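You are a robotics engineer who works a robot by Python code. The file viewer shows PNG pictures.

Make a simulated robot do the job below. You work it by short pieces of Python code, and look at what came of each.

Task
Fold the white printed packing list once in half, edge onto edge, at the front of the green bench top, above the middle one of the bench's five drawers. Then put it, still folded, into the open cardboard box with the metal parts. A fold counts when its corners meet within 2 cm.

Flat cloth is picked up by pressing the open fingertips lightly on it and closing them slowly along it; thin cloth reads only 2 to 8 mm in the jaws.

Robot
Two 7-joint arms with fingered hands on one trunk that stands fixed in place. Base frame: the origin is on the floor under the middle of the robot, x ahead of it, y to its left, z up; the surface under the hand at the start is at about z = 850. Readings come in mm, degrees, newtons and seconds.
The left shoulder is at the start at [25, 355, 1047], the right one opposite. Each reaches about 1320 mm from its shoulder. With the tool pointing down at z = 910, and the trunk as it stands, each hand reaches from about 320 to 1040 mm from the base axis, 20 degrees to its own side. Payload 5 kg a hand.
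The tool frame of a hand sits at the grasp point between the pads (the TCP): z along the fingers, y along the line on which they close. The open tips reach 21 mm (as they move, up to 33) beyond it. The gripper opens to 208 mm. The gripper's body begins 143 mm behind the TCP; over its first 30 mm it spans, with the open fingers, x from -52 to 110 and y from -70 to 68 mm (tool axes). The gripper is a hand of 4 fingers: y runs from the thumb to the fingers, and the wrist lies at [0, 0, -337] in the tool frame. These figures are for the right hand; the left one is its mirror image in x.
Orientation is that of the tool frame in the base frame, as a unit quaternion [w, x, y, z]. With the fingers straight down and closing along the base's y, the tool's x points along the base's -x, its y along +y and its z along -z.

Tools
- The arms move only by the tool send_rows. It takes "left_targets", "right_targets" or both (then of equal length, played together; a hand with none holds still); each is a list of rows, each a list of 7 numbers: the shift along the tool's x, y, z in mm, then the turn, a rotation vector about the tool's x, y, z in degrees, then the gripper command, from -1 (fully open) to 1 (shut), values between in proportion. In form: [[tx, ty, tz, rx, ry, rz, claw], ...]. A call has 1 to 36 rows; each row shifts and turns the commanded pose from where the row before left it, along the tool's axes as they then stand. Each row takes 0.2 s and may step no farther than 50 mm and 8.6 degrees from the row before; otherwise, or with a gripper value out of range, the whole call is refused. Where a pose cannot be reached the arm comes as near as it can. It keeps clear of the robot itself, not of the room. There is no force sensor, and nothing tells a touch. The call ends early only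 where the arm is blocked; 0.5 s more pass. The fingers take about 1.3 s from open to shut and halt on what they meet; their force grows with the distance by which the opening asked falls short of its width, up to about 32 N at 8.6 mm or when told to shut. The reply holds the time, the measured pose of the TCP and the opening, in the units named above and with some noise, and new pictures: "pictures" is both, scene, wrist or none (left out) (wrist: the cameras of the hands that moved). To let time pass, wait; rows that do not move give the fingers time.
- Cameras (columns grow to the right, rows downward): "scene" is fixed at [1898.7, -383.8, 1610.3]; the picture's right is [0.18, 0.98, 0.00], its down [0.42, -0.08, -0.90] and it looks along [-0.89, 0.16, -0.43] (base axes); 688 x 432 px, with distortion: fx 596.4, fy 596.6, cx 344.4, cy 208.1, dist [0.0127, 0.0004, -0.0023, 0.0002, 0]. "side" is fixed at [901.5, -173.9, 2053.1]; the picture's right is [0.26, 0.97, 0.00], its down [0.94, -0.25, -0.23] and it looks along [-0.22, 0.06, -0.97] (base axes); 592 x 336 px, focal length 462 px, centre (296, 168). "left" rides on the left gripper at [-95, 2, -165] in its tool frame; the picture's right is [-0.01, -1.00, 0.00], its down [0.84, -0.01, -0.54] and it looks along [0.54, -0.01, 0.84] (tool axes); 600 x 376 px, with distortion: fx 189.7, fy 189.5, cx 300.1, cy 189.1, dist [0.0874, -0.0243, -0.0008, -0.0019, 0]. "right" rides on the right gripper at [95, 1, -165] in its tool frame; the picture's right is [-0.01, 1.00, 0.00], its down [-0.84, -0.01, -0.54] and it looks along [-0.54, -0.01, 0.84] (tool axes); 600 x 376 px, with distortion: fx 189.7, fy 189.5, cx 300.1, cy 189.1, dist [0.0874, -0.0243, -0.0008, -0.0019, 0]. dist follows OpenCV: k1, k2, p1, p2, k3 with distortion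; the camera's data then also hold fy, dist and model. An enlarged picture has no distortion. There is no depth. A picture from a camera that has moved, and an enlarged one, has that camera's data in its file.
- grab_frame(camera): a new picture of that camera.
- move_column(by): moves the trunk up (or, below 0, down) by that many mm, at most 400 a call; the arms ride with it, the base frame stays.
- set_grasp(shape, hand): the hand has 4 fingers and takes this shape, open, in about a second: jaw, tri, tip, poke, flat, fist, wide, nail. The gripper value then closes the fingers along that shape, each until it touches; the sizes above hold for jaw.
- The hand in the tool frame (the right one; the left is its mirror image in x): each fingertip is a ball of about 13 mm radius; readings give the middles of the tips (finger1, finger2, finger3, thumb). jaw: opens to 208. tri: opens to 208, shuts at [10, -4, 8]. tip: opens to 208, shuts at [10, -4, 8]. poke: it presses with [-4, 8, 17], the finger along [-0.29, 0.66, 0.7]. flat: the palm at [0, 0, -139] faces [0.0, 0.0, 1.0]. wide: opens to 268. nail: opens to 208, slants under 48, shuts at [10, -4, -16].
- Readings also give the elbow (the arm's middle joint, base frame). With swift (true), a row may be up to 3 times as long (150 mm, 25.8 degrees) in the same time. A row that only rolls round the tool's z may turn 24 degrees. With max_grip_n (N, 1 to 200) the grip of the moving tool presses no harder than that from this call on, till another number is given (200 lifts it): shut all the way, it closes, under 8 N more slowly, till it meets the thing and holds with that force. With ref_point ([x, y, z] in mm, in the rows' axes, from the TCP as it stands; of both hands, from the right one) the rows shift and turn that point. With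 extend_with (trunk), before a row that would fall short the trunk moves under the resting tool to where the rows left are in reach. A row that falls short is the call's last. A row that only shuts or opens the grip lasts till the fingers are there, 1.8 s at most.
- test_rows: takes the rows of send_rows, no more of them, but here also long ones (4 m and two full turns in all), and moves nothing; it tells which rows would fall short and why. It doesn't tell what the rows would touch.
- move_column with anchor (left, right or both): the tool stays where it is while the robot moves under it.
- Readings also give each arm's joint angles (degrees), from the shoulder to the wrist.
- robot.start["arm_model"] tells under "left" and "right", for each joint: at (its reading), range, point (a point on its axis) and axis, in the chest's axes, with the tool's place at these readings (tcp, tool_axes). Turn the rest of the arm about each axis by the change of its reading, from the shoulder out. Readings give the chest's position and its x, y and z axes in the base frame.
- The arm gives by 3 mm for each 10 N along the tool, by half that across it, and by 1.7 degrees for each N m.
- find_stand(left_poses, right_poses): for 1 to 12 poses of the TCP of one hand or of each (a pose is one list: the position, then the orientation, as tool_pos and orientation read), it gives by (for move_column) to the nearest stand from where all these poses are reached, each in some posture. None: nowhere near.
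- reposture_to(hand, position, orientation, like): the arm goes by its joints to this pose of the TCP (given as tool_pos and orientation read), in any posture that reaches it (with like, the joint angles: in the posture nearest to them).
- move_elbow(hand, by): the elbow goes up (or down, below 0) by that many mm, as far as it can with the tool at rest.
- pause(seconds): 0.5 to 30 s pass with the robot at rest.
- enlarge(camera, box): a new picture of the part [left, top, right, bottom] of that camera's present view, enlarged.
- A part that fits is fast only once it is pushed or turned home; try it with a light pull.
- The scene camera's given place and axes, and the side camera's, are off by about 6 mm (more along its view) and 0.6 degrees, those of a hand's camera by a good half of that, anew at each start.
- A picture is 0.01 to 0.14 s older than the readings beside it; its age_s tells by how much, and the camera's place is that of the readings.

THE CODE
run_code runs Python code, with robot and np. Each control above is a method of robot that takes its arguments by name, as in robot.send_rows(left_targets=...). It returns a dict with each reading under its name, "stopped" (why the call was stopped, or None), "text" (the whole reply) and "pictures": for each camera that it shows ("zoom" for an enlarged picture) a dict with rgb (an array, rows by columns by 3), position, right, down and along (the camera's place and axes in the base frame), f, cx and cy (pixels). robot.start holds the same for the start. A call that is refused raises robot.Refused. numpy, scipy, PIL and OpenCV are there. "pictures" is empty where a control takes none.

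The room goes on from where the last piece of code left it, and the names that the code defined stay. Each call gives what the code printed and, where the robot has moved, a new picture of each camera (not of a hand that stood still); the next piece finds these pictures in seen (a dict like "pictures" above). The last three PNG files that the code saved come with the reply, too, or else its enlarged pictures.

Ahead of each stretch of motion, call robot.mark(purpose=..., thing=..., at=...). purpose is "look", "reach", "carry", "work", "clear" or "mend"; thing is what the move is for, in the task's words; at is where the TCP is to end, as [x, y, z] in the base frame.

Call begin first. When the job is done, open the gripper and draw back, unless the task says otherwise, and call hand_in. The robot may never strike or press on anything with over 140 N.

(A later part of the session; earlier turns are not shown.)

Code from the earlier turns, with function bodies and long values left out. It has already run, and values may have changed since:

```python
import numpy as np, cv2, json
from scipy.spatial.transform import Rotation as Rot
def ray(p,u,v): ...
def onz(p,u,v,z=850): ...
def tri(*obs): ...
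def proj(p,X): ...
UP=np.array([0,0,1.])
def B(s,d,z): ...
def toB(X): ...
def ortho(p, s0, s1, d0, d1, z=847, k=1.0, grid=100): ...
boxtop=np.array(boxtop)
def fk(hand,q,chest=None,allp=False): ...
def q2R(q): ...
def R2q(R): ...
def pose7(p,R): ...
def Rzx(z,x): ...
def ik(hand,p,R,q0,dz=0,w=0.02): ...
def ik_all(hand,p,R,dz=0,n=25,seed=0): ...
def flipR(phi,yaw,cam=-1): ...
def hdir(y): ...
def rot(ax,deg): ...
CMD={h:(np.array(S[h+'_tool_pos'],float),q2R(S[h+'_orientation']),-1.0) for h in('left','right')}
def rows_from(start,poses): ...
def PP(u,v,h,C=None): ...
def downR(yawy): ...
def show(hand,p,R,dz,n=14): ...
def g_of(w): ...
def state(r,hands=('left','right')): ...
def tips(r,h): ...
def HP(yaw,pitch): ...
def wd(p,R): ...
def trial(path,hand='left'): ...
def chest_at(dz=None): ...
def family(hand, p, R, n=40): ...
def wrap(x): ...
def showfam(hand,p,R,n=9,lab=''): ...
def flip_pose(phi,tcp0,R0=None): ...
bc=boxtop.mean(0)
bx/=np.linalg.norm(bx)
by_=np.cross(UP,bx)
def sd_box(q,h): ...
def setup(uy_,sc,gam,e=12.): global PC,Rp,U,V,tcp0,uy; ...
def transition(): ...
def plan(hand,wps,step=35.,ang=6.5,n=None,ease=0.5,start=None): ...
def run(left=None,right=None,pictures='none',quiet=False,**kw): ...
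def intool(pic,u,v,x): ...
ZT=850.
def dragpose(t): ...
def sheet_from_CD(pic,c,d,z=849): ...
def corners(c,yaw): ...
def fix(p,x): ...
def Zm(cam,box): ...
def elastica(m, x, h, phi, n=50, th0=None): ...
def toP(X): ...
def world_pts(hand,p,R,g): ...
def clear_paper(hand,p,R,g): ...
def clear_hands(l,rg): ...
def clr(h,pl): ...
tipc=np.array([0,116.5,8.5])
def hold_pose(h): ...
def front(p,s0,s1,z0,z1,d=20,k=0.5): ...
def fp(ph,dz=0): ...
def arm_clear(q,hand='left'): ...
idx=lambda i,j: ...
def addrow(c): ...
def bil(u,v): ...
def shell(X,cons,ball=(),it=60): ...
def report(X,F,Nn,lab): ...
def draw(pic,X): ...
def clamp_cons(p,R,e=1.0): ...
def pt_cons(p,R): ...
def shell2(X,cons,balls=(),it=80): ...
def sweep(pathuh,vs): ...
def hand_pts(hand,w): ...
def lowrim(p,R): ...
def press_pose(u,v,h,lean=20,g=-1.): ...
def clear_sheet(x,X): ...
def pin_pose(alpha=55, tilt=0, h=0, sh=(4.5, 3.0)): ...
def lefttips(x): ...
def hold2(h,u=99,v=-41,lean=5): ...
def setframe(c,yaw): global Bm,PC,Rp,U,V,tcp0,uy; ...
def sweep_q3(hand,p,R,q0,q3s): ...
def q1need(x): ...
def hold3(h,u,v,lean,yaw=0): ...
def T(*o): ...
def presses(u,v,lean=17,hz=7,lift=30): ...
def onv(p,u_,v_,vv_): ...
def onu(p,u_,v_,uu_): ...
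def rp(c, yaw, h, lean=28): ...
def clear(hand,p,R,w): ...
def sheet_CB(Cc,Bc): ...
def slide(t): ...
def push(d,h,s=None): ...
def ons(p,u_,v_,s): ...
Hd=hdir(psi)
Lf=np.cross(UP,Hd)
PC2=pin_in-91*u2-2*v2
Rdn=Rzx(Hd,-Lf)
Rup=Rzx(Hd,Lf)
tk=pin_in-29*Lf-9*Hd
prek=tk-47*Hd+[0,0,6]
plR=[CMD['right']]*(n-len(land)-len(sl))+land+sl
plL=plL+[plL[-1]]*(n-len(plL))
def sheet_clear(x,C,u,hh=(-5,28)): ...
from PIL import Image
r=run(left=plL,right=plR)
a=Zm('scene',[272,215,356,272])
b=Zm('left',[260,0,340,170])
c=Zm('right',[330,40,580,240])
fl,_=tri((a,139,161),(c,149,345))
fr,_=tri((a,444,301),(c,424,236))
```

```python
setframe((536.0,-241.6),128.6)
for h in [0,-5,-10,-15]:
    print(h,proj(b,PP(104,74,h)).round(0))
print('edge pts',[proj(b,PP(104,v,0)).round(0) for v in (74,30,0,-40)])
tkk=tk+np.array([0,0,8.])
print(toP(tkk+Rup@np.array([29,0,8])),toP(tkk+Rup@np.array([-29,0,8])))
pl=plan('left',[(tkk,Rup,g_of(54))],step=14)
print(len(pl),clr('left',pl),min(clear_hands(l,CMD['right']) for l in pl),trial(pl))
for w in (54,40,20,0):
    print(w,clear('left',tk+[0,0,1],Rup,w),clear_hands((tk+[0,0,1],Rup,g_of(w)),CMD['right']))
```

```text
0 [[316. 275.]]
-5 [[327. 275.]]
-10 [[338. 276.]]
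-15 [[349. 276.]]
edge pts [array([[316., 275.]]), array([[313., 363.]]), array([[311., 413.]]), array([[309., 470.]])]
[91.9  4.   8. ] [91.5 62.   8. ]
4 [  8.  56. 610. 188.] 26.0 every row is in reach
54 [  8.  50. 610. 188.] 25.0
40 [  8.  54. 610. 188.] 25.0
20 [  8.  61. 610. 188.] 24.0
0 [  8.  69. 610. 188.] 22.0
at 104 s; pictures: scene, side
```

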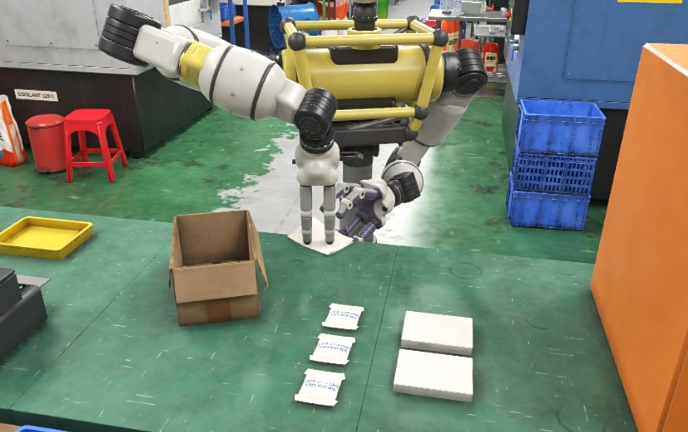

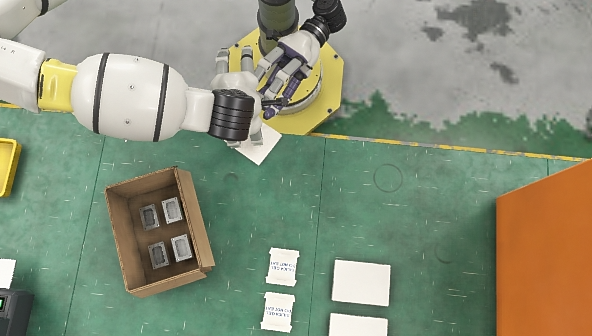

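```python
robot.mark(purpose='mend',thing='packing list',at=[float(x) for x in tk])
pl=plan('left',[(tk+[0,0,9.],Rup,g_of(50))],step=14)
pl+=[(tk+[0,0,7.],Rup,g_of(40)),(tk+[0,0,4.],Rup,g_of(28)),(tk+[0,0,1.5],Rup,g_of(17)),(tk+[0,0,0.],Rup,g_of(8)),(tk+[0,0,0.],Rup,1.0),(tk+[0,0,0.],Rup,1.0)]
r=run(left=pl,max_grip_n=9)
a=Zm('scene',[272,215,356,272]); b=Zm('left',[260,60,340,230]); c=Zm('right',[290,40,540,240])
Image.fromarray(a['rgb']).save('a.png');Image.fromarray(b['rgb']).save('b.png');Image.fromarray(c['rgb']).save('c.png')
print(toP(tips(r,'left')).round(1))
```

```text
left pos [ 448.1 -184.5  850. ] err [ 0.1 -0.2  0. ] ang [ 0.2 -0.   0.1] w 0.0 q [-30.5, -13.8, -33.1, 130.5, -141.1, 39.4, 118.7] elb [-200.0, 214.5, 738.6]
   tips [[-28.8, 12.5, 10.1], [29.0, 13.0, 10.5], [28.3, -13.7, 10.1], [-28.6, -13.3, 9.4]]
t 107.1 stopped None chest [0.2, 0.8, 1178.2]
[[ 89.1  61.8  12.4]
 [ 89.2   4.   13. ]
 [ 89.6   4.7 -13.7]
 [ 89.8  61.6 -13.4]]
at 107 s; pictures: scene, left, side, a.png, b.png, c.png
```

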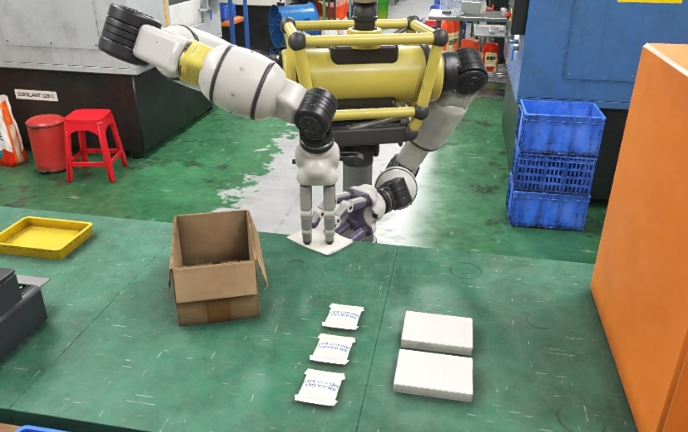

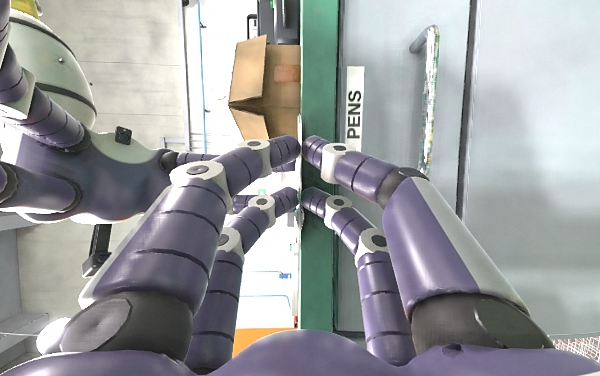

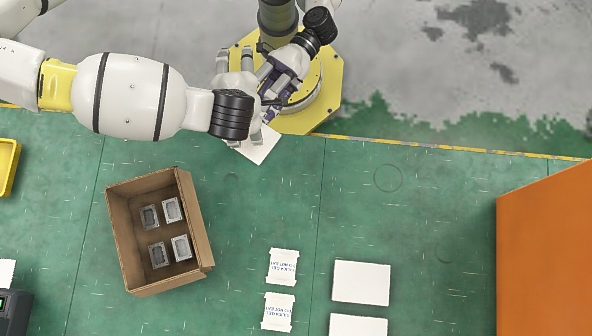

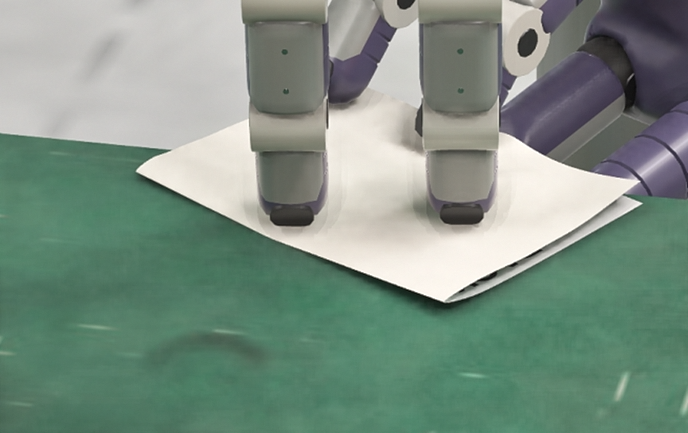

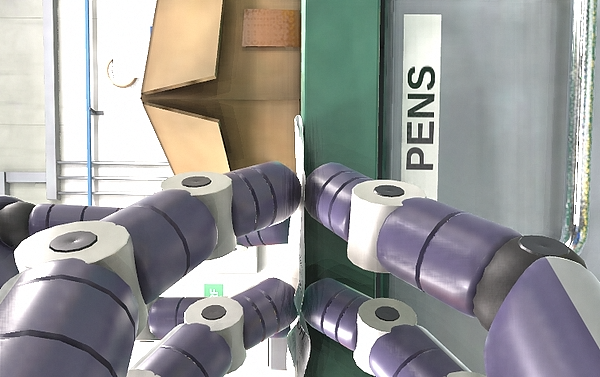

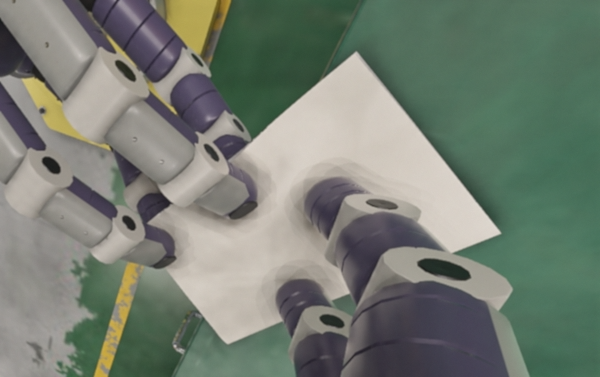

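```python
def Lpose(yaw,pitch,roll):
    return HP(yaw,pitch)@Rot.from_rotvec([0,0,np.radians(roll)]).as_matrix()
print(np.abs(Lpose(-51,50,180)-flipR(50,-51,-1)).max())
SHT=np.array([[x,0,z] for x in np.linspace(-41,107,9) for z in np.linspace(-5,100,6)])
def sheet_vs_right(l,rg):
    X=l[0]+SHT@l[1].T; Y,b_=world_pts('right',*rg)
    return (np.linalg.norm(X[:,None]-Y[None],axis=2)-b_[None]).min().round(0)
psiL=-53.; HdL=hdir(psiL); LfL=np.cross(UP,HdL)
cen=B(-195,88,ZT); Fm=cen+52*HdL
th=50
tl=Fm-99.5*np.cos(np.radians(th))*HdL+33*LfL+UP*(99.5*np.sin(np.radians(th))-0)
print(Fm,tl)
pR0,RR0,_=CMD['right']
plR=plan('right',[(pR0+[2,-4,40],RR0,-1.),(pR0+[15,-110,95],RR0,-1.),(pR0+[10,-235,110],RR0,-1.)],step=38)
wL=[(tk+[6,-4,28],Lpose(-52,3,3),1.),(tk+[40,-6,75],Lpose(-54,13,45),1.),(tk+[85,-4,108],Lpose(-55,27,100),1.),(tl+[-14,0,50],Lpose(-54,42,160),1.),(tl+[0,0,14],Lpose(psiL,th-1,180),1.),(tl,Lpose(psiL,th,180),1.)]
plL=plan('left',wL,step=25,ang=7.5,ease=0.3)
plL=[CMD['left']]*4+plL
plR=plR+[plR[-1]]*(len(plL)-len(plR))
print(len(plL),trial(plL[:36]),trial(plR[:36],'right'))
print([wd(p,R) for p,R,g in plL[::3]])
print([clear_hands(l,r_) for l,r_ in zip(plL,plR)][::2])
print([sheet_vs_right(l,r_) for l,r_ in zip(plL,plR)][::2])
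print([round((l[0]+SHT@l[1].T)[:,2].min()-ZT) for l in plL])
print(clr('left',plL),clr('right',plR))
# feasibility of the later slide
for yw in (150,160,171):
    print(yw,[q1need(rp(c_,yw,11)) for c_ in [(Fm-35*HdL)[:2],(521,-209)]])
```

```text
1.1102230246251565e-16
[ 608.3 -256.1  850. ] [ 596.2 -185.1  926.2]
33 left hand would fall short: row 12, 13 (row 12: the arm would meet the robot's body; short by 7.0 mm and 6.0 degrees; another posture of the arm reaches the last pose; with extend_with the robot looks for a place from which the rows are in reach) every row is in reach
[480, 480, 447, 434, 430, 437, 451, 475, 504, 531, 564]
[np.float64(28.0), np.float64(67.0), np.float64(125.0), np.float64(166.0), np.float64(201.0), np.float64(197.0), np.float64(194.0), np.float64(186.0), np.float64(180.0), np.float64(176.0), np.float64(173.0), np.float64(173.0), np.float64(175.0), np.float64(172.0), np.float64(162.0), np.float64(163.0), np.float64(169.0)]
[np.float64(22.0), np.float64(65.0), np.float64(86.0), np.float64(114.0), np.float64(147.0), np.float64(148.0), np.float64(148.0), np.float64(143.0), np.float64(130.0), np.float64(111.0), np.float64(93.0), np.float64(80.0), np.float64(75.0), np.float64(78.0), np.float64(91.0), np.float64(121.0), np.float64(149.0)]
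[0, 0, 0, 0, 14, 22, 25, 27, 27, 27, 26, 25, 24, 24, 24, 23, 24, 24, 25, 27, 29, 31, 34, 37, 40, 43, 45, 48, 48, 41, 29, 16, 0]
[  5.  68. 464. 123.] [ 21. 138. 578.  10.]
150 [(np.float64(-54.8), 0.0), (np.float64(-51.4), 0.0)]
160 [(np.float64(-56.8), 0.0), (np.float64(-53.4), 0.0)]
171 [(np.float64(-59.1), 0.0), (np.float64(-55.8), 0.0)]
at 108 s; pictures: scene, side
```

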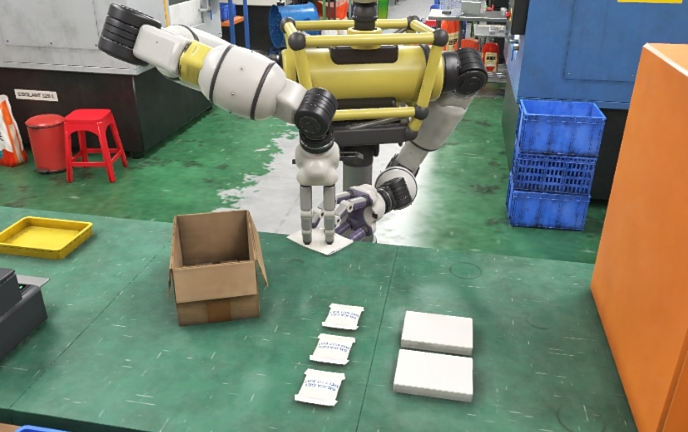

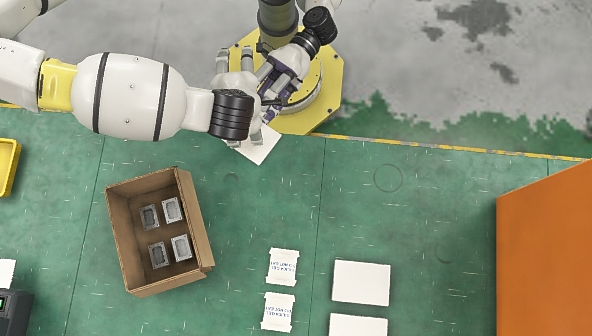

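```python
plR=plan('right',[(pR0+[0,-4,40],RR0,-1.),(pR0+[-4,-100,100],RR0,-1.),(pR0+[-15,-200,125],RR0,-1.)],step=38)
wL=[(tk+[12,-4,26],Lpose(-53,2,2),1.),(tk+[75,-4,62],Lpose(-57,9,35),1.),(tk+[125,-2,100],Lpose(-58,24,95),1.),(tl+[-4,0,50],Lpose(-55,42,160),1.),(tl+[0,0,14],Lpose(psiL,th-1,180),1.),(tl,Lpose(psiL,th,180),1.)]
plL=plan('left',wL,step=25,ang=7.5,ease=0.3)
plL=[CMD['left']]*3+plL
plR=plR+[plR[-1]]*(len(plL)-len(plR))
print(len(plL),trial(plL[:36]),trial(plR[:36],'right'))
print([wd(p,R) for p,R,g in plL[::3]])
print([int(clear_hands(l,r_)) for l,r_ in zip(plL,plR)])
print([int(sheet_vs_right(l,r_)) for l,r_ in zip(plL,plR)])
print([round((l[0]+SHT@l[1].T)[:,2].min()-ZT) for l in plL])
print(clr('left',plL),clr('right',plR))
```

```text
32 every row is in reach every row is in reach
[480, 469, 460, 467, 474, 482, 492, 512, 531, 548, 573]
[28, 42, 67, 87, 108, 128, 148, 164, 162, 160, 160, 160, 161, 158, 155, 153, 151, 149, 149, 149, 150, 150, 151, 151, 152, 154, 153, 146, 143, 143, 145, 149]
[22, 47, 70, 74, 81, 96, 113, 129, 132, 137, 141, 145, 148, 149, 150, 148, 140, 131, 120, 109, 99, 90, 83, 78, 75, 74, 75, 80, 90, 104, 119, 129]
[0, 0, 0, 14, 22, 25, 26, 26, 25, 23, 23, 22, 21, 20, 20, 19, 20, 21, 23, 25, 28, 31, 35, 38, 42, 45, 48, 48, 41, 29, 16, 0]
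[ -3.  68. 459. 123.] [ 21. 138. 579.  36.]
at 108 s; pictures: scene, side
```

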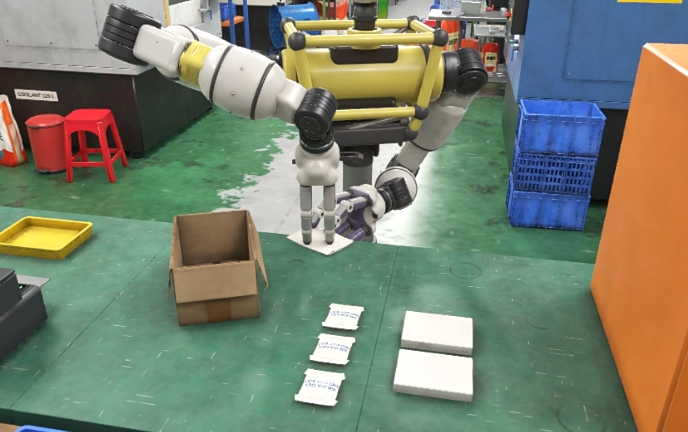

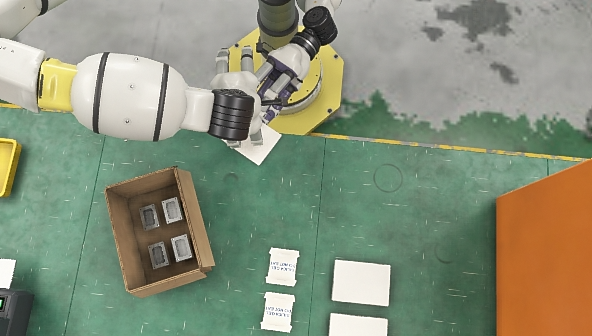

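```python
wL=[(tk+[2,-4,38],Lpose(-54,1,1),1.),(tk+[40,-5,76],Lpose(-57,4,10),1.),(tk+[90,-4,98],Lpose(-58,11,40),1.),(tk+[128,-2,118],Lpose(-58,24,95),1.),(tl+[-4,0,54],Lpose(-55,42,160),1.),(tl+[0,0,16],Lpose(psiL,th-1,180),1.),(tl+[0,0,3],Lpose(psiL,th,180),1.)]
plL=plan('left',wL,step=25,ang=7.5,ease=0.3)
plL=[CMD['left']]*3+plL
plR=plan('right',[(pR0+[0,-4,45],RR0,-1.),(pR0+[-4,-100,105],RR0,-1.),(pR0+[-15,-200,125],RR0,-1.)],step=40)
plR=plR+[plR[-1]]*(len(plL)-len(plR))
print(len(plL),trial(plL[:36]),trial(plR[:36],'right'))
print([wd(p,R) for p,R,g in plL[::3]])
print([int(clear_hands(l,r_)) for l,r_ in zip(plL,plR)])
print([int(sheet_vs_right(l,r_)) for l,r_ in zip(plL,plR)])
print([round((l[0]+SHT@l[1].T)[:,2].min()-ZT) for l in plL])
print([int(clear('left',p,R,0)[0]) for p,R,g in plL])
print(clr('left',plL),clr('right',plR))
```

```text
34 every row is in reach every row is in reach
[480, 468, 447, 454, 464, 475, 485, 500, 520, 537, 558, 578]
[28, 43, 67, 91, 113, 129, 142, 154, 150, 149, 148, 150, 151, 153, 155, 156, 153, 151, 149, 148, 148, 149, 149, 150, 150, 151, 152, 153, 151, 144, 141, 142, 144, 148]
[23, 49, 73, 76, 78, 84, 90, 100, 101, 105, 111, 119, 126, 133, 139, 144, 147, 146, 137, 127, 117, 106, 96, 88, 81, 77, 74, 73, 74, 79, 89, 102, 117, 127]
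[0, 0, 0, 16, 32, 44, 55, 62, 62, 60, 58, 55, 52, 49, 47, 45, 43, 41, 40, 40, 40, 40, 41, 42, 44, 46, 48, 50, 52, 52, 44, 32, 19, 3]
[8, 8, 8, 7, 14, 18, 20, 23, 27, 27, 26, 28, 33, 41, 50, 56, 62, 68, 71, 74, 75, 76, 78, 80, 81, 83, 85, 87, 90, 91, 86, 76, 65, 51]
[  7.  68. 458. 123.] [ 22. 139. 578.  37.]
at 108 s; pictures: scene, side
```

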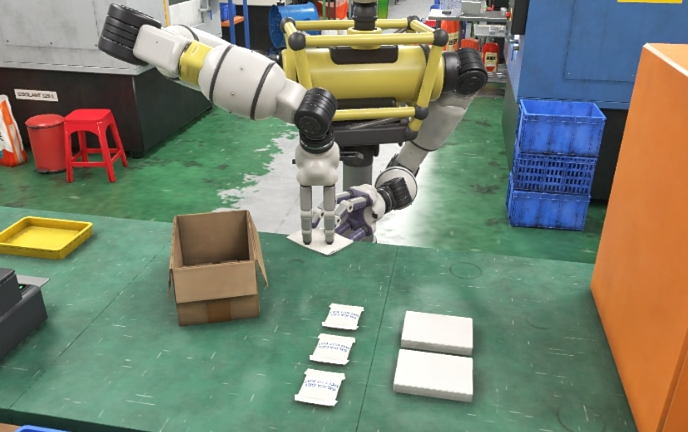

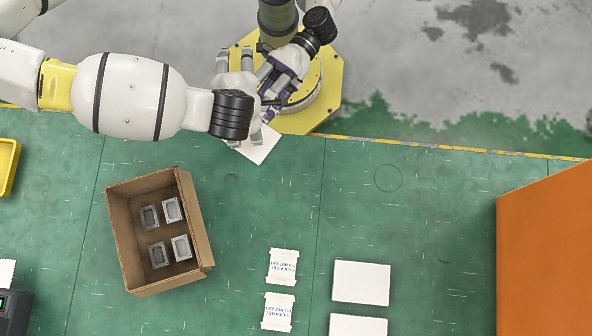

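```python
robot.mark(purpose='mend',thing='packing list',at=[float(x) for x in plL[-1][0]])
r=run(left=plL,right=plR)
print(proj(seen['scene'],[tl,Fm]))
a=Zm('scene',[280,200,400,280]); b=Zm('left',[220,80,380,300]); c=Zm('side',[210,110,340,210])
Image.fromarray(a['rgb']).save('a.png');Image.fromarray(b['rgb']).save('b.png');Image.fromarray(c['rgb']).save('c.png')
```

```text
left pos [ 597.3 -185.2  930.8] err [ 1.1 -0.1  1.6] ang [-0.2 -0.2 -0.2] w 0.0 q [64.6, 9.6, -64.8, 116.9, -132.6, 87.6, 38.0] elb [486.9, 407.6, 973.1]
   tips [[-28.8, 12.5, 10.1], [29.0, 12.1, 8.8], [29.3, -12.5, 9.2], [-29.2, -12.1, 9.4]]
right pos [ 406.8 -394.4 1053. ] err [-1.2 -0.4  4.8] ang [ 0.1  0.1 -0.2] w 207.7 q [-44.7, 122.6, 55.9, 117.3, -42.5, 98.8, -118.5] elb [248.1, -769.2, 1373.1]
   tips [[28.8, 117.1, 7.1], [-28.4, 116.6, 8.9], [-29.2, -115.8, 8.8], [28.8, -116.9, 8.4]]
t 114.8 stopped None chest [0.3, 0.8, 1177.7]
[[330.1 228.9]
 [303.2 260.4]]
at 115 s; pictures: scene, right, left, side, a.png, b.png, c.png
```

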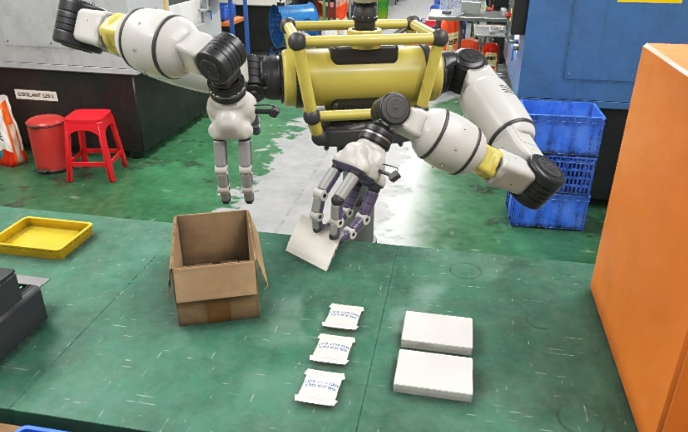

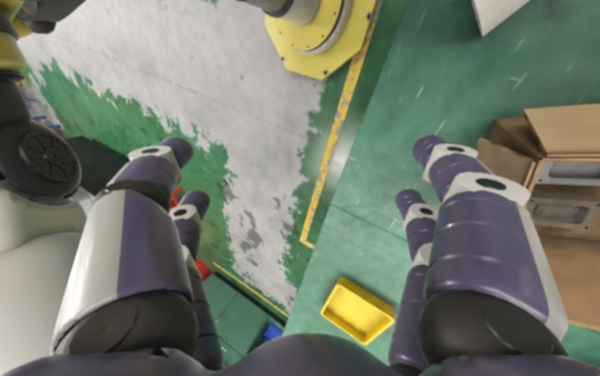

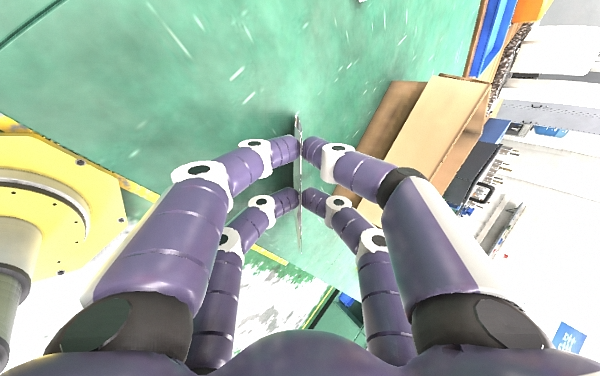

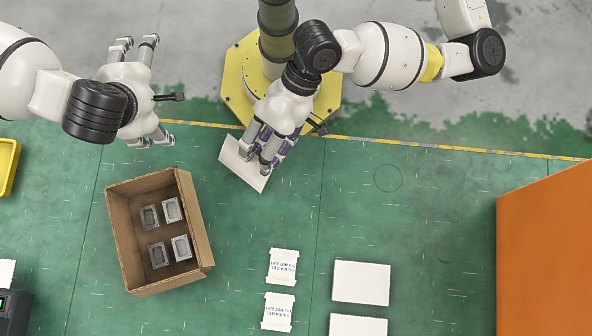

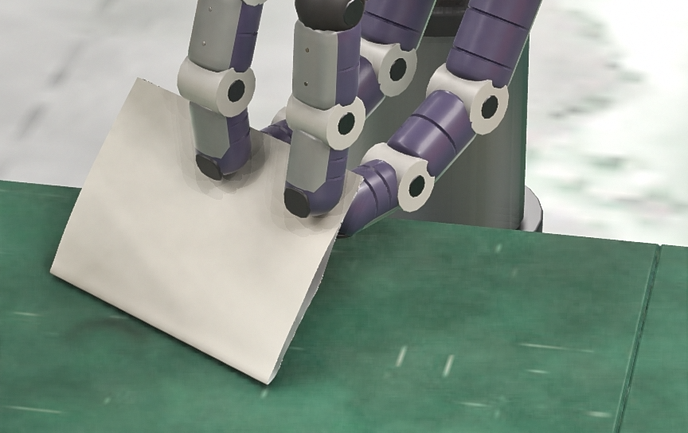

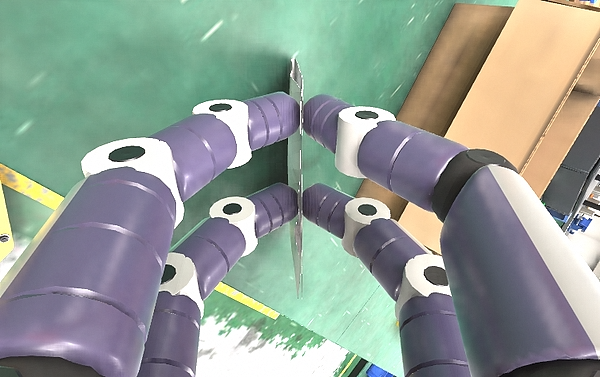

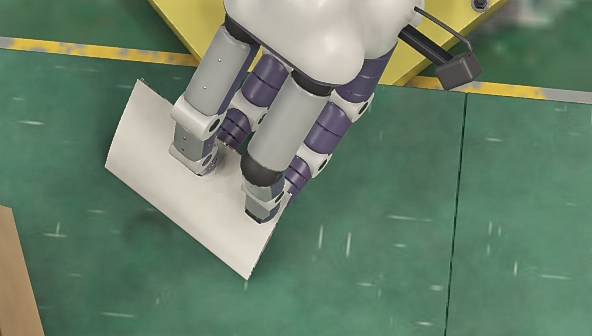

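```python
f1,e1=tri((a,51,272),(c,105,166)); f2,e2=tri((a,268,384),(c,248,279)); print(f1,e1,f2,e2)
Rl=Lpose(psiL,th,180)
p0=tl+[0,0,-1.5]
pl=[(p0,Rl,1.0),(p0,Rl,g_of(8)),(p0,Rl,g_of(20)),(p0-3*HdL,Rl,g_of(32)),(p0-12*HdL,Rl,g_of(36)),(p0-28*HdL+[0,0,2],Rl,g_of(36)),(p0-48*HdL+[0,0,6],Lpose(psiL,th-2,180),g_of(36)),(p0-66*HdL+[0,0,10],Lpose(psiL,th-5,180),g_of(36))]
print(clr('left',pl),trial(pl),[wd(p,R) for p,R,g in pl])
```

```text
[ 547.3 -294.6  851.8] [0.3, 0.3] [ 665.9 -207.1  852. ] [0.6, 0.6]
[ 35. 158. 443. 117.] every row is in reach [578, 578, 578, 575, 566, 550, 522, 493]
at 115 s; pictures: scene, side
```

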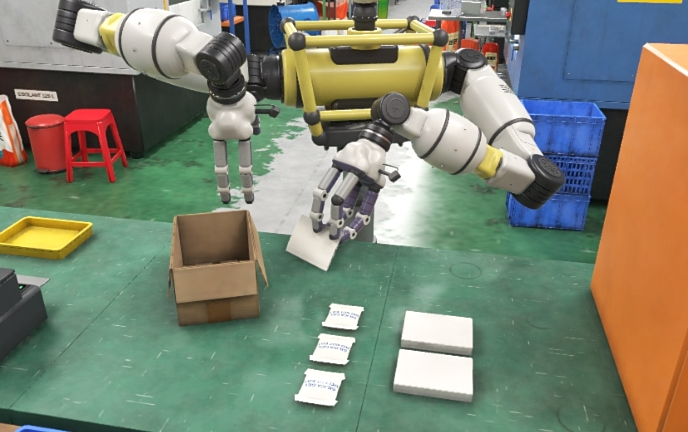

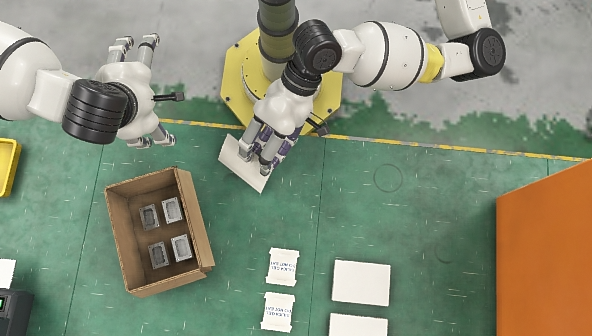

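```python
pl=[(p+[0,0,1.],R,g) for p,R,g in pl]
robot.mark(purpose='clear',thing='packing list',at=[float(x) for x in pl[-1][0]])
r=run(left=pl)
a=Zm('scene',[276,220,360,277]); b=Zm('left',[180,60,380,300]); c=Zm('side',[210,115,310,205])
Image.fromarray(a['rgb']).save('a.png');Image.fromarray(b['rgb']).save('b.png');Image.fromarray(c['rgb']).save('c.png')
```

```text
left pos [ 555.3 -132.2  936.2] err [-1.2  0.2  0.5] ang [-0.2 -0.2 -0.1] w 36.7 q [60.9, 16.7, -63.9, 129.0, -136.0, 86.9, 41.2] elb [461.6, 471.5, 947.7]
   tips [[-28.9, 30.2, 7.4], [28.8, 29.0, 7.5], [29.1, -30.4, 7.9], [-29.4, -30.2, 8.3]]
t 117.7 stopped None chest [0.5, 0.6, 1177.7]
at 118 s; pictures: scene, left, side, a.png, b.png, c.png
```

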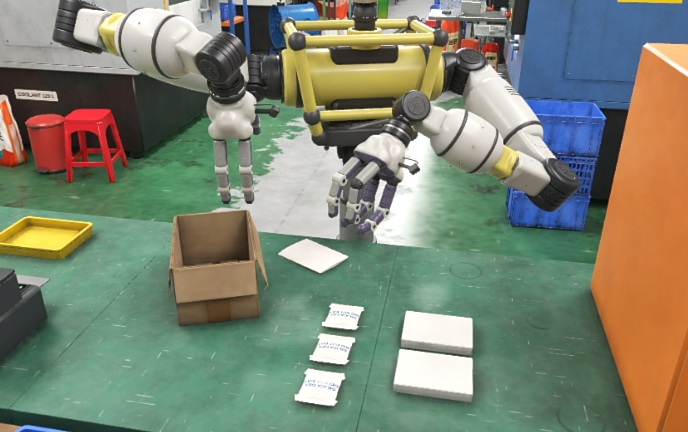

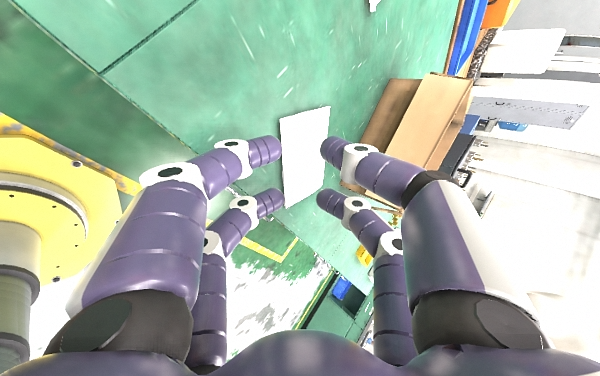

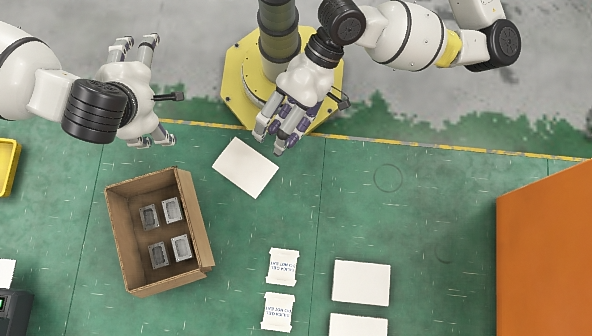

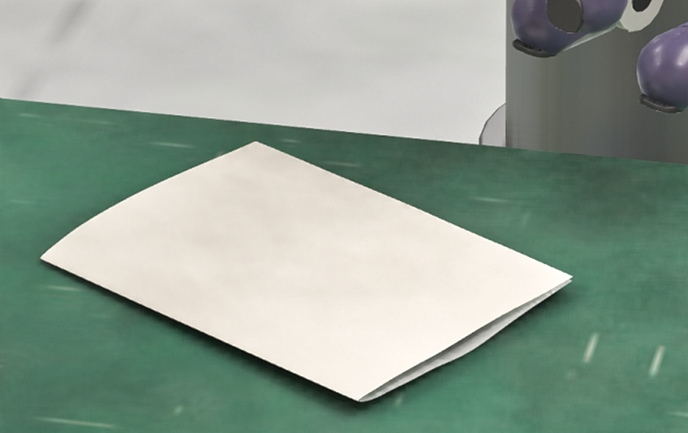

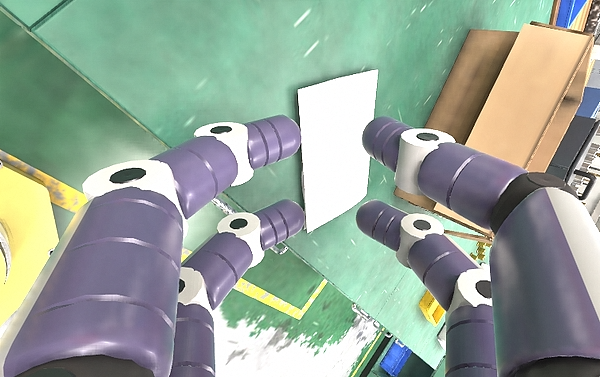

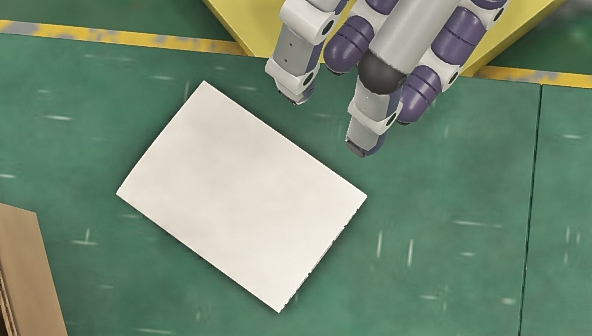

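```python
obs={'foldL':((40,259),(116,193)),'foldR':((360,401),(279,313)),'openL':((256,141),(204,81)),'openR':((573,277),(367,196))}
Cn={}
for k,(ua,uc) in obs.items():
    X,e=tri((a,*ua),(c,*uc)); Cn[k]=X; print(k,X,e,toB(X).round(0))
print('lower openR', onz(a,571,282,Cn['openR'][2]-2))
cen=np.mean(list(Cn.values()),0); print(cen,toB(cen))
b2=Zm('left',[262,100,322,220]); Image.fromarray(b2['rgb']).save('b.png')
a2=Zm('scene',[295,232,325,252]); Image.fromarray(a2['rgb']).save('a.png')
print(proj(b2,[Cn['openL'],Cn['openR']]))
```

```text
foldL [ 562.1 -315.9  850.6] [0.6, 0.6] [-295.  110.  851.]
foldR [ 678.1 -223.5  855.8] [0.1, 0.1] [-167.  186.  856.]
openL [ 498.5 -235.3  854.9] [0.4, 0.4] [-242.   22.  855.]
openR [ 612.6 -142.8  856.2] [0.3, 0.3] [-115.   96.  856.]
lower openR [ 612.4 -143.7  854.2]
[ 587.8 -229.4  854.4] [-205.   103.4  854.4]
[[279.9 337.7]
 [263.3  55.5]]
at 118 s; pictures: b.png, a.png
```

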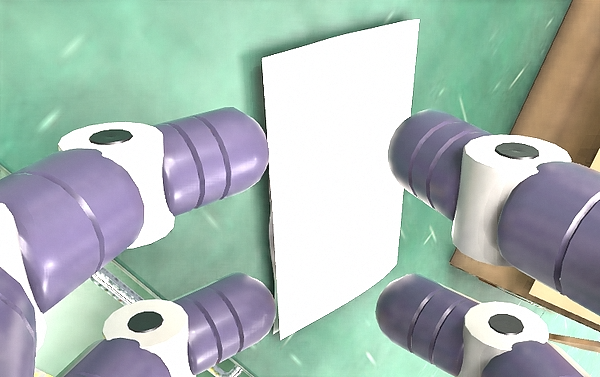

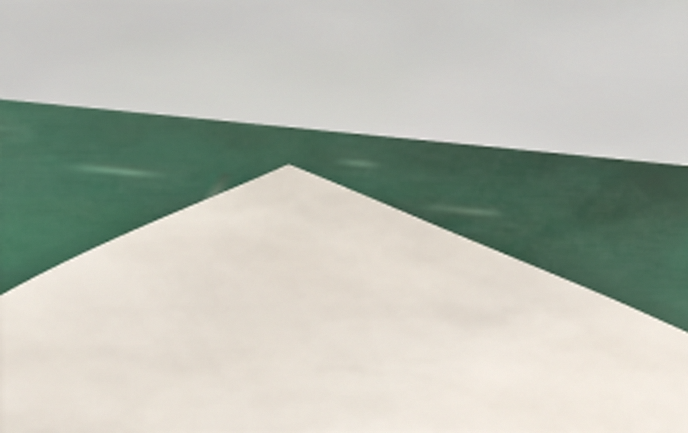

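```python
Fm2=(Cn['foldL']+Cn['foldR'])/2; Om2=(Cn['openL']+Cn['openR'])/2
yw2=np.degrees(np.arctan2(*(Om2-Fm2)[1::-1])); print(Fm2,yw2)
dl=np.r_[Fm2[:2]-PC2[:2],0]
pe=pR0.copy(); Re=RR0.copy(); ps=pe+dl
print(pe+Re@tipc,ps+Re@tipc,dl)
GW2=g_of(42)
wL=[(np.array([520,-140,942.]),Lpose(-58,24,180),GW2),(np.array([470,-150,925.]),Lpose(-58,8,180),GW2),(np.array([430,-152,885.]),Lpose(-54,1,180),GW2),(prek+[0,0,-3],Rdn,GW2)]
plL=plan('left',wL,step=25,ang=6)
plA=plan('right',[(pe+[25,-100,125],Re,-1.),(ps+[-8,-12,62],Re,-1.),(ps+[0,0,20],Re,-1.)],step=30)
plA+=[(ps+[0,0,8],Re,-1.),(ps+[0,0,0],Re,-1.),(ps,Re,-1.)]
plS=plan('right',[(pe,Re,-1.)],step=13,start=plA[-1],ease=0.7)
print(len(plL),len(plA),len(plS))
plR=[CMD['right']]*3+plA+plS
plL=plL+[plL[-1]]*(len(plR)-len(plL))
print(len(plL),trial(plL[:36]),'|',trial(plR[:36],'right'))
print([wd(p,R) for p,R,g in plL[:14]])
print([int(clear_hands(l,r_)) for l,r_ in zip(plL,plR)])
print([int(clear('left',p,R,42)[0]) for p,R,g in plL])
print(clr('left',plL),clr('right',plR))
```

```text
[ 620.1 -269.7  853.2] 128.67280147622276
[ 520.8 -209.   861. ] [ 605.8 -236.2  861. ] [ 85.1 -27.2   0. ]
12 13 9
25 every row is in reach | every row is in reach
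[480, 464, 447, 431, 417, 407, 406, 408, 416, 428, 437, 445, 445, 445]
[184, 184, 183, 164, 142, 123, 118, 119, 105, 90, 82, 75, 59, 48, 40, 40, 38, 36, 34, 32, 31, 31, 32, 33, 35]
[42, 41, 39, 35, 31, 27, 26, 28, 30, 38, 44, 49, 49, 49, 49, 49, 49, 49, 49, 49, 49, 49, 49, 49, 49]
[ 26.  84. 443. 173.] [ -2. 115. 560.  18.]
at 118 s; pictures: scene, side
```

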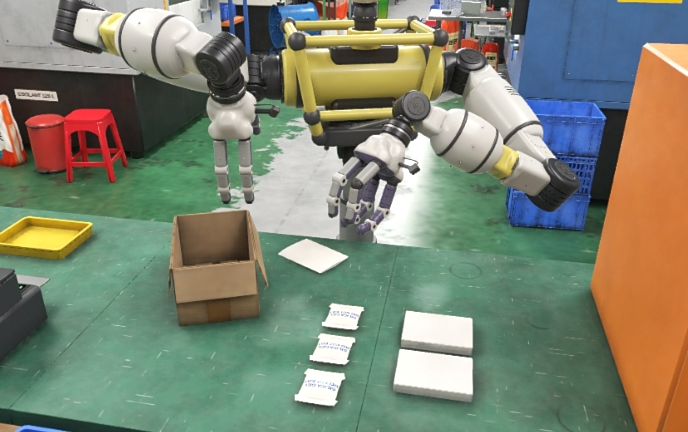

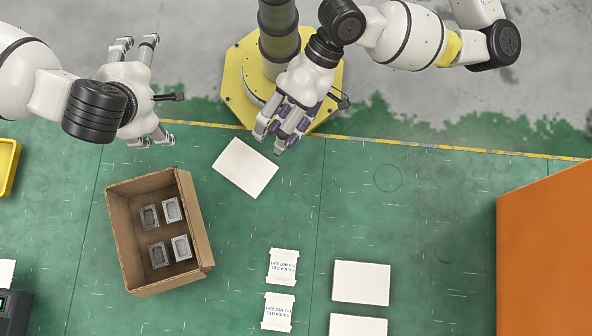

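```python
plA=plan('right',[(pe+[5,-95,128],Re,-1.),(ps+[-16,-6,66],Re,-1.),(ps+[0,0,20],Re,-1.)],step=30)
plA+=[(ps+[0,0,8],Re,-1.),(ps+[0,0,0],Re,-1.),(ps,Re,-1.)]
plR=[CMD['right']]*3+plA+plS
plL=plL[:12]+[plL[11]]*(len(plR)-12)
print(clr('right',plR),min(clear_hands(l,r_) for l,r_ in zip(plL,plR)))
print(boxtop,bc,bx,by_)
s=Zm('side',[80,150,240,310]); sc=Zm('scene',[150,195,290,335])
Image.fromarray(s['rgb']).save('a.png');Image.fromarray(sc['rgb']).save('b.png')
for th_ in (55,60,65,70):
  for hd in (-90,):
    Rb=Lpose(hd,th_,180); pb=np.array([677,-500+99.5*np.cos(np.radians(th_)),995.])
    print(th_,hd,wd(pb,Rb),robot.find_stand(left_poses=[[float(x) for x in np.r_[pb,Rot.from_matrix(Rb).as_quat()[[3,0,1,2]]]]])['text'][:200])
```

```text
[ -2. 115. 560.  38.] 31.0
[[ 589.5 -552.3  991.4]
 [ 584.3 -384.4  990.1]
 [ 830.2 -375.3  991.1]
 [ 835.  -545.3  991.2]] [ 709.8 -464.3  991. ] [1. 0. 0.] [-0.  1.  0.]
55 -90 898 by: 0.0
60 -90 922 by: None
65 -90 947 by: None
70 -90 974 by: None
at 118 s; pictures: scene, side, a.png, b.png
```

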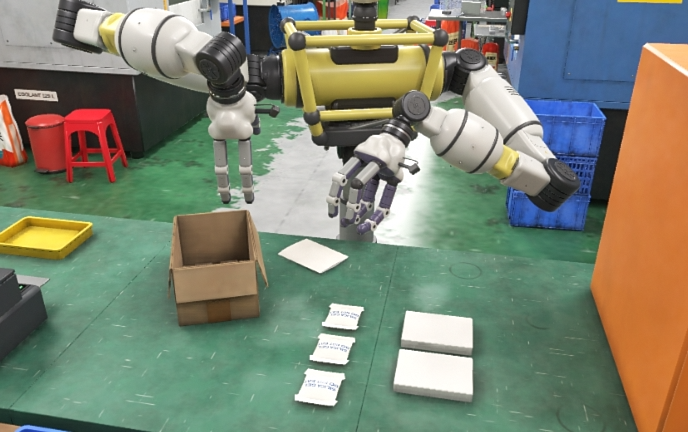

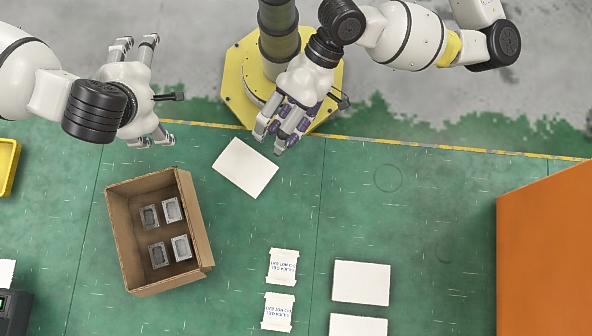

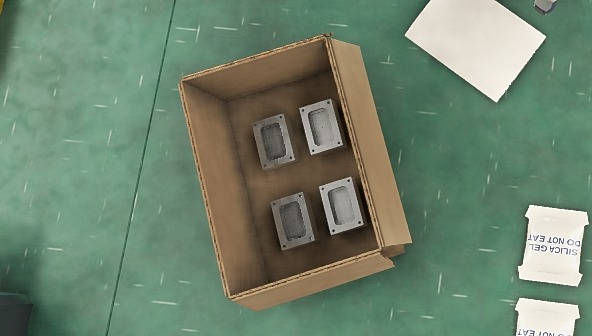

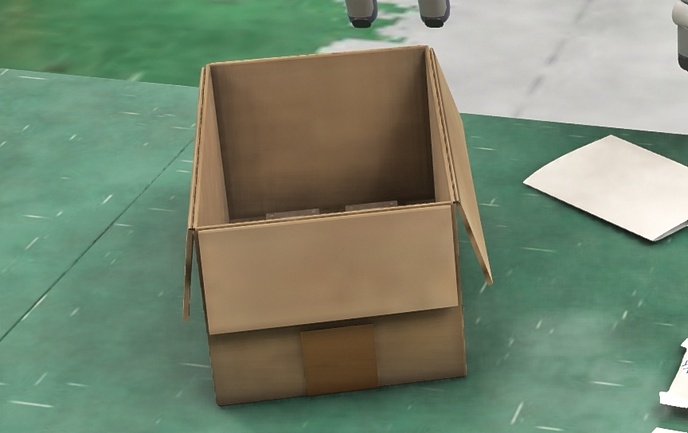

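```python
for uv in [(252,123),(286,113),(295,160),(262,170),(299,108),(332,98),(342,146),(308,156),(271,202),(304,192),(315,240),(281,250),(318,187),(351,177),(362,225),(328,235)]:
    print(onz(s,*uv,881).round(0),end=' ')
print()
def fs(p,R): 
    t=robot.find_stand(left_poses=[[float(x) for x in np.r_[p,Rot.from_matrix(R).as_quat()[[3,0,1,2]]]]])['text']
    return t.split('\n')[0][:40]
def relpose(hd,th_,Fy,Fx,z):
    H=hdir(hd); L=np.cross(UP,H)
    p=np.array([Fx,Fy,0.])-99.5*np.cos(np.radians(th_))*H-33*L; p[2]=z
    return p,Lpose(hd,th_,180)
for hd in (-75,-90,-105):
  for Fx in (685,710,735):
    print(hd,Fx,[(th_,wd(*relpose(hd,th_,-497,Fx,1000)),fs(*relpose(hd,th_,-497,Fx,1000))) for th_ in (55,58,61,65)])
```

```text
[ 630. -515.  881.] [ 628. -473.  881.] [ 687. -473.  881.] [ 689. -514.  881.] [ 626. -456.  881.] [ 625. -415.  881.] [ 686. -415.  881.] [ 687. -457.  881.] [ 729. -511.  881.] [ 728. -470.  881.] [ 786. -469.  881.] [ 787. -510.  881.] [ 726. -453.  881.] [ 725. -413.  881.] [ 784. -412.  881.] [ 785. -453.  881.] 
-75 685 [(55, 846, 'by: 0.0'), (58, 864, 'by: None'), (61, 883, 'by: None'), (65, 908, 'by: None')]
-75 710 [(55, 863, 'by: 0.0'), (58, 881, 'by: None'), (61, 899, 'by: None'), (65, 924, 'by: None')]
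-75 735 [(55, 880, 'by: 0.0'), (58, 898, 'by: None'), (61, 916, 'by: None'), (65, 941, 'by: None')]
-90 685 [(55, 878, 'by: 0.0'), (58, 892, 'by: None'), (61, 907, 'by: None'), (65, 928, 'by: None')]
-90 710 [(55, 896, 'by: 0.0'), (58, 910, 'by: None'), (61, 925, 'by: None'), (65, 945, 'by: None')]
-90 735 [(55, 915, 'by: None'), (58, 929, 'by: None'), (61, 943, 'by: None'), (65, 963, 'by: None')]
-105 685 [(55, 927, 'by: None'), (58, 936, 'by: None'), (61, 946, 'by: None'), (65, 961, 'by: None')]
-105 710 [(55, 946, 'by: None'), (58, 955, 'by: None'), (61, 965, 'by: None'), (65, 978, 'by: None')]
-105 735 [(55, 965, 'by: None'), (58, 974, 'by: None'), (61, 983, 'by: None'), (65, 997, 'by: None')]
at 118 s; pictures: scene, side
```

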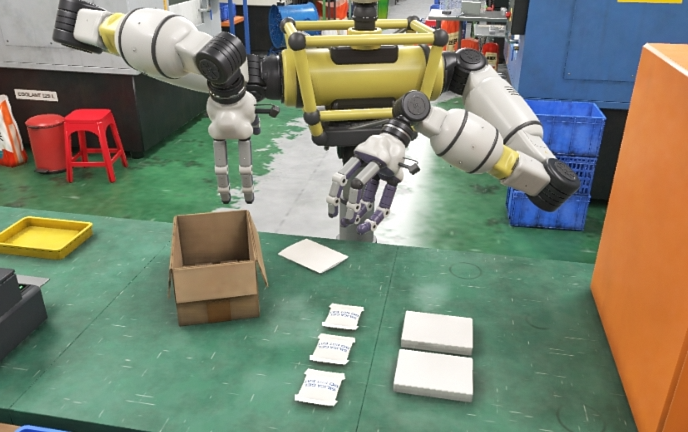

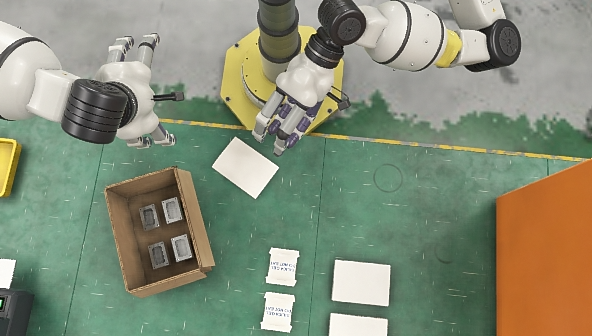

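```python
def ql(p,R): return [float(x) for x in np.r_[p,Rot.from_matrix(R).as_quat()[[3,0,1,2]]]]
Rr_=RR0
for prr in ([380,-620,1080.],):
  for hd in (-80,-90):
    print(hd,[(th_,robot.find_stand(left_poses=[ql(*relpose(hd,th_,-497,707,1000))],right_poses=[ql(np.array(prr),Rr_)])['text'].split('\n')[0][:60]) for th_ in (55,60,65,68)])
# test_rows with both hands
for hd,th_ in ((-90,55),(-90,60),(-90,65),(-80,65),(-90,68)):
    p,R=relpose(hd,th_,-497,707,1000)
    L=[CMD['left'],(p+[0,120,120],Lpose(hd,th_-15,180),1.),(p+[0,0,90],R,1.),(p,R,1.)]
    Rt=[(np.array([380,-620,1080.]),Rr_,-1.)]*4
    print(hd,th_,robot.test_rows(left_targets=rows_from(CMD['left'],L),right_targets=rows_from(CMD['right'],Rt))['text'].split('\n')[0])
```

```text
-80 [(55, 'by: 0.0'), (60, 'by: None'), (65, 'by: None'), (68, 'by: None')]
-90 [(55, 'by: 0.0'), (60, 'by: None'), (65, 'by: None'), (68, 'by: None')]
-90 55 left hand would fall short: row 3 (row 3: the arm would meet the robot's body; short by 5.0 mm and 1.0 degrees; another posture of the arm reaches the last pose; with extend_with the robot looks for a place from which the rows are in reach)
-90 60 left hand would fall short: row 3, 4 (row 3: the arm would meet the robot's body; short by 27.0 mm and 3.0 degrees; no clear posture reaches the last pose from here; it does with the tool turned by [-15.0, 0.0, 0.0] degrees about the base axes; with extend_with the robot looks for a place from which the rows are in reach)
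-90 65 left hand would fall short: row 3, 4 (row 3: the arm would meet the robot's body; short by 49.0 mm and 6.0 degrees; no clear posture reaches the last pose from here; it does with the tool turned by [-15.0, 0.0, 0.0] degrees about the base axes; with extend_with the robot looks for a place from which the rows are in reach)
-80 65 left hand would fall short: row 3, 4 (row 3: the arm would meet the robot's body; short by 45.0 mm and 5.0 degrees; no clear posture reaches the last pose from here; it does with the tool turned by [-15.0, -3.0, 0.0] degrees about the base axes; with extend_with the robot looks for a place from which the rows are in reach)
-90 68 left hand would fall short: row 3, 4 (row 3: the arm would meet the robot's body; short by 62.0 mm and 8.0 degrees; no clear posture reaches the last pose from here; it does with the tool turned by [-30.0, 0.0, 0.0] degrees about the base axes; with extend_with the robot looks for a place from which the rows are in reach)
at 118 s; pictures: scene, side
```

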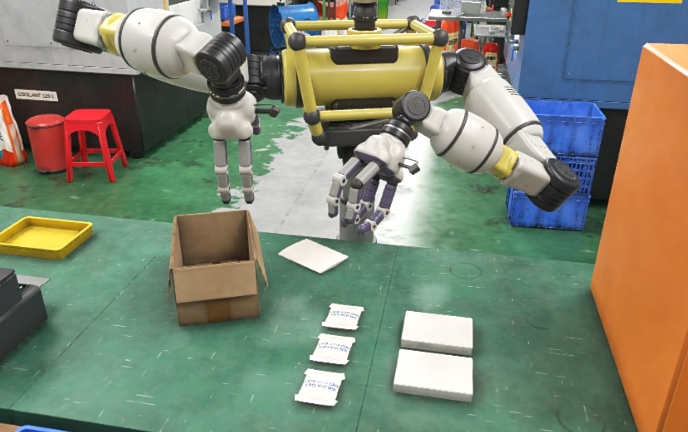

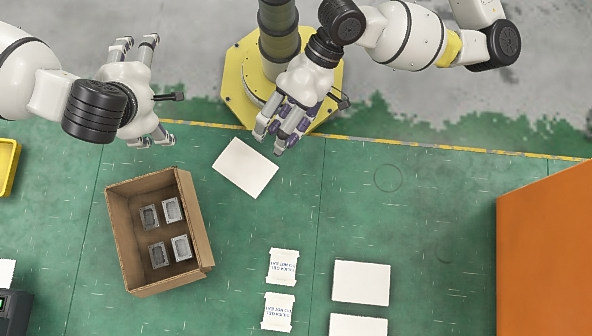

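```python
def handover(pL,hd,roll):
    H=hdir(hd); L=np.cross(UP,H)
    up_=np.cos(np.radians(roll))*L+np.sin(np.radians(roll))*UP   # long side of the sheet
    xl=-up_; yl=np.cross(H,xl); RL=np.stack([xl,yl,H],1)
    zr=-up_; 
    yr=yl if yl@RR0[:,1]>0 else -yl
    RR=np.stack([np.cross(yr,zr),yr,zr],1)
    pr=pL+47*H+102*up_
    return (pL,RL),(pr,RR)
(pLh,RLh),(pRh,RRh)=handover(np.array([520,-228,975.]),-88,62)
print(pRh,RRh.round(2),RR0.round(2),np.degrees(Rot.from_matrix(Rdn.T@RLh).as_rotvec()))
print(q1need((pRh,RRh)),q1need((pRh-60*RRh[:,2],RRh)),wd(pLh,RLh))
print(clear_hands((pLh,RLh,1.),(pRh,RRh,g_of(50))),clear('left',pLh,RLh,0),clear('right',pRh,RRh,50))
(_,_),(_,Rbx)=handover(np.zeros(3),-89,60)
pbx=np.array([712,-463,1005.])
L=[plL[11],(tk,Rdn,1.),(tk+[40,-5,76],Lpose(-57,4,180),1.),(pLh,RLh,1.),(pLh,RLh,1.),(pLh+[0,90,0],RLh,0.5),(pLh+[0,90,0],RLh,0.5),(pLh+[0,90,0],RLh,0.5)]
Rt=[(ps,Re,-1.),(pe,Re,-1.),(pe+[80,-40,150],Re,0),(pRh-60*RRh[:,2],RRh,0.5),(pRh,RRh,1.),(pRh+[0,0,90],RRh,1.),(pbx+[20,0,160],Rbx,1.),(pbx,Rbx,1.)]
print(robot.test_rows(left_targets=rows_from(CMD['left'],L),right_targets=rows_from(CMD['right'],Rt))['text'].split('\n')[0])
```

```text
[ 569.5 -273.3 1065.1] [[-0.   0.9 -0.5]
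 [ 1.   0.  -0. ]
 [-0.  -0.5 -0.9]] [[ 0.1  0.9 -0.5]
 [ 1.  -0.1  0.1]
 [-0.  -0.5 -0.9]] [20.  33.3 59.7]
(np.float64(-93.0), 0.0) (np.float64(-74.6), 0.0) 583
41.0 [ 47. 178. 376. 110.] [177. 308. 577.  60.]
left hand would fall short: row 1, 2, 3, 4 (row 1: joint 5 at its end (1 is at the shoulder); short by 99.0 mm and 28.0 degrees; another posture of the arm reaches the last pose; with extend_with the robot looks for a place from which the rows are in reach)
at 118 s; pictures: scene, side
```

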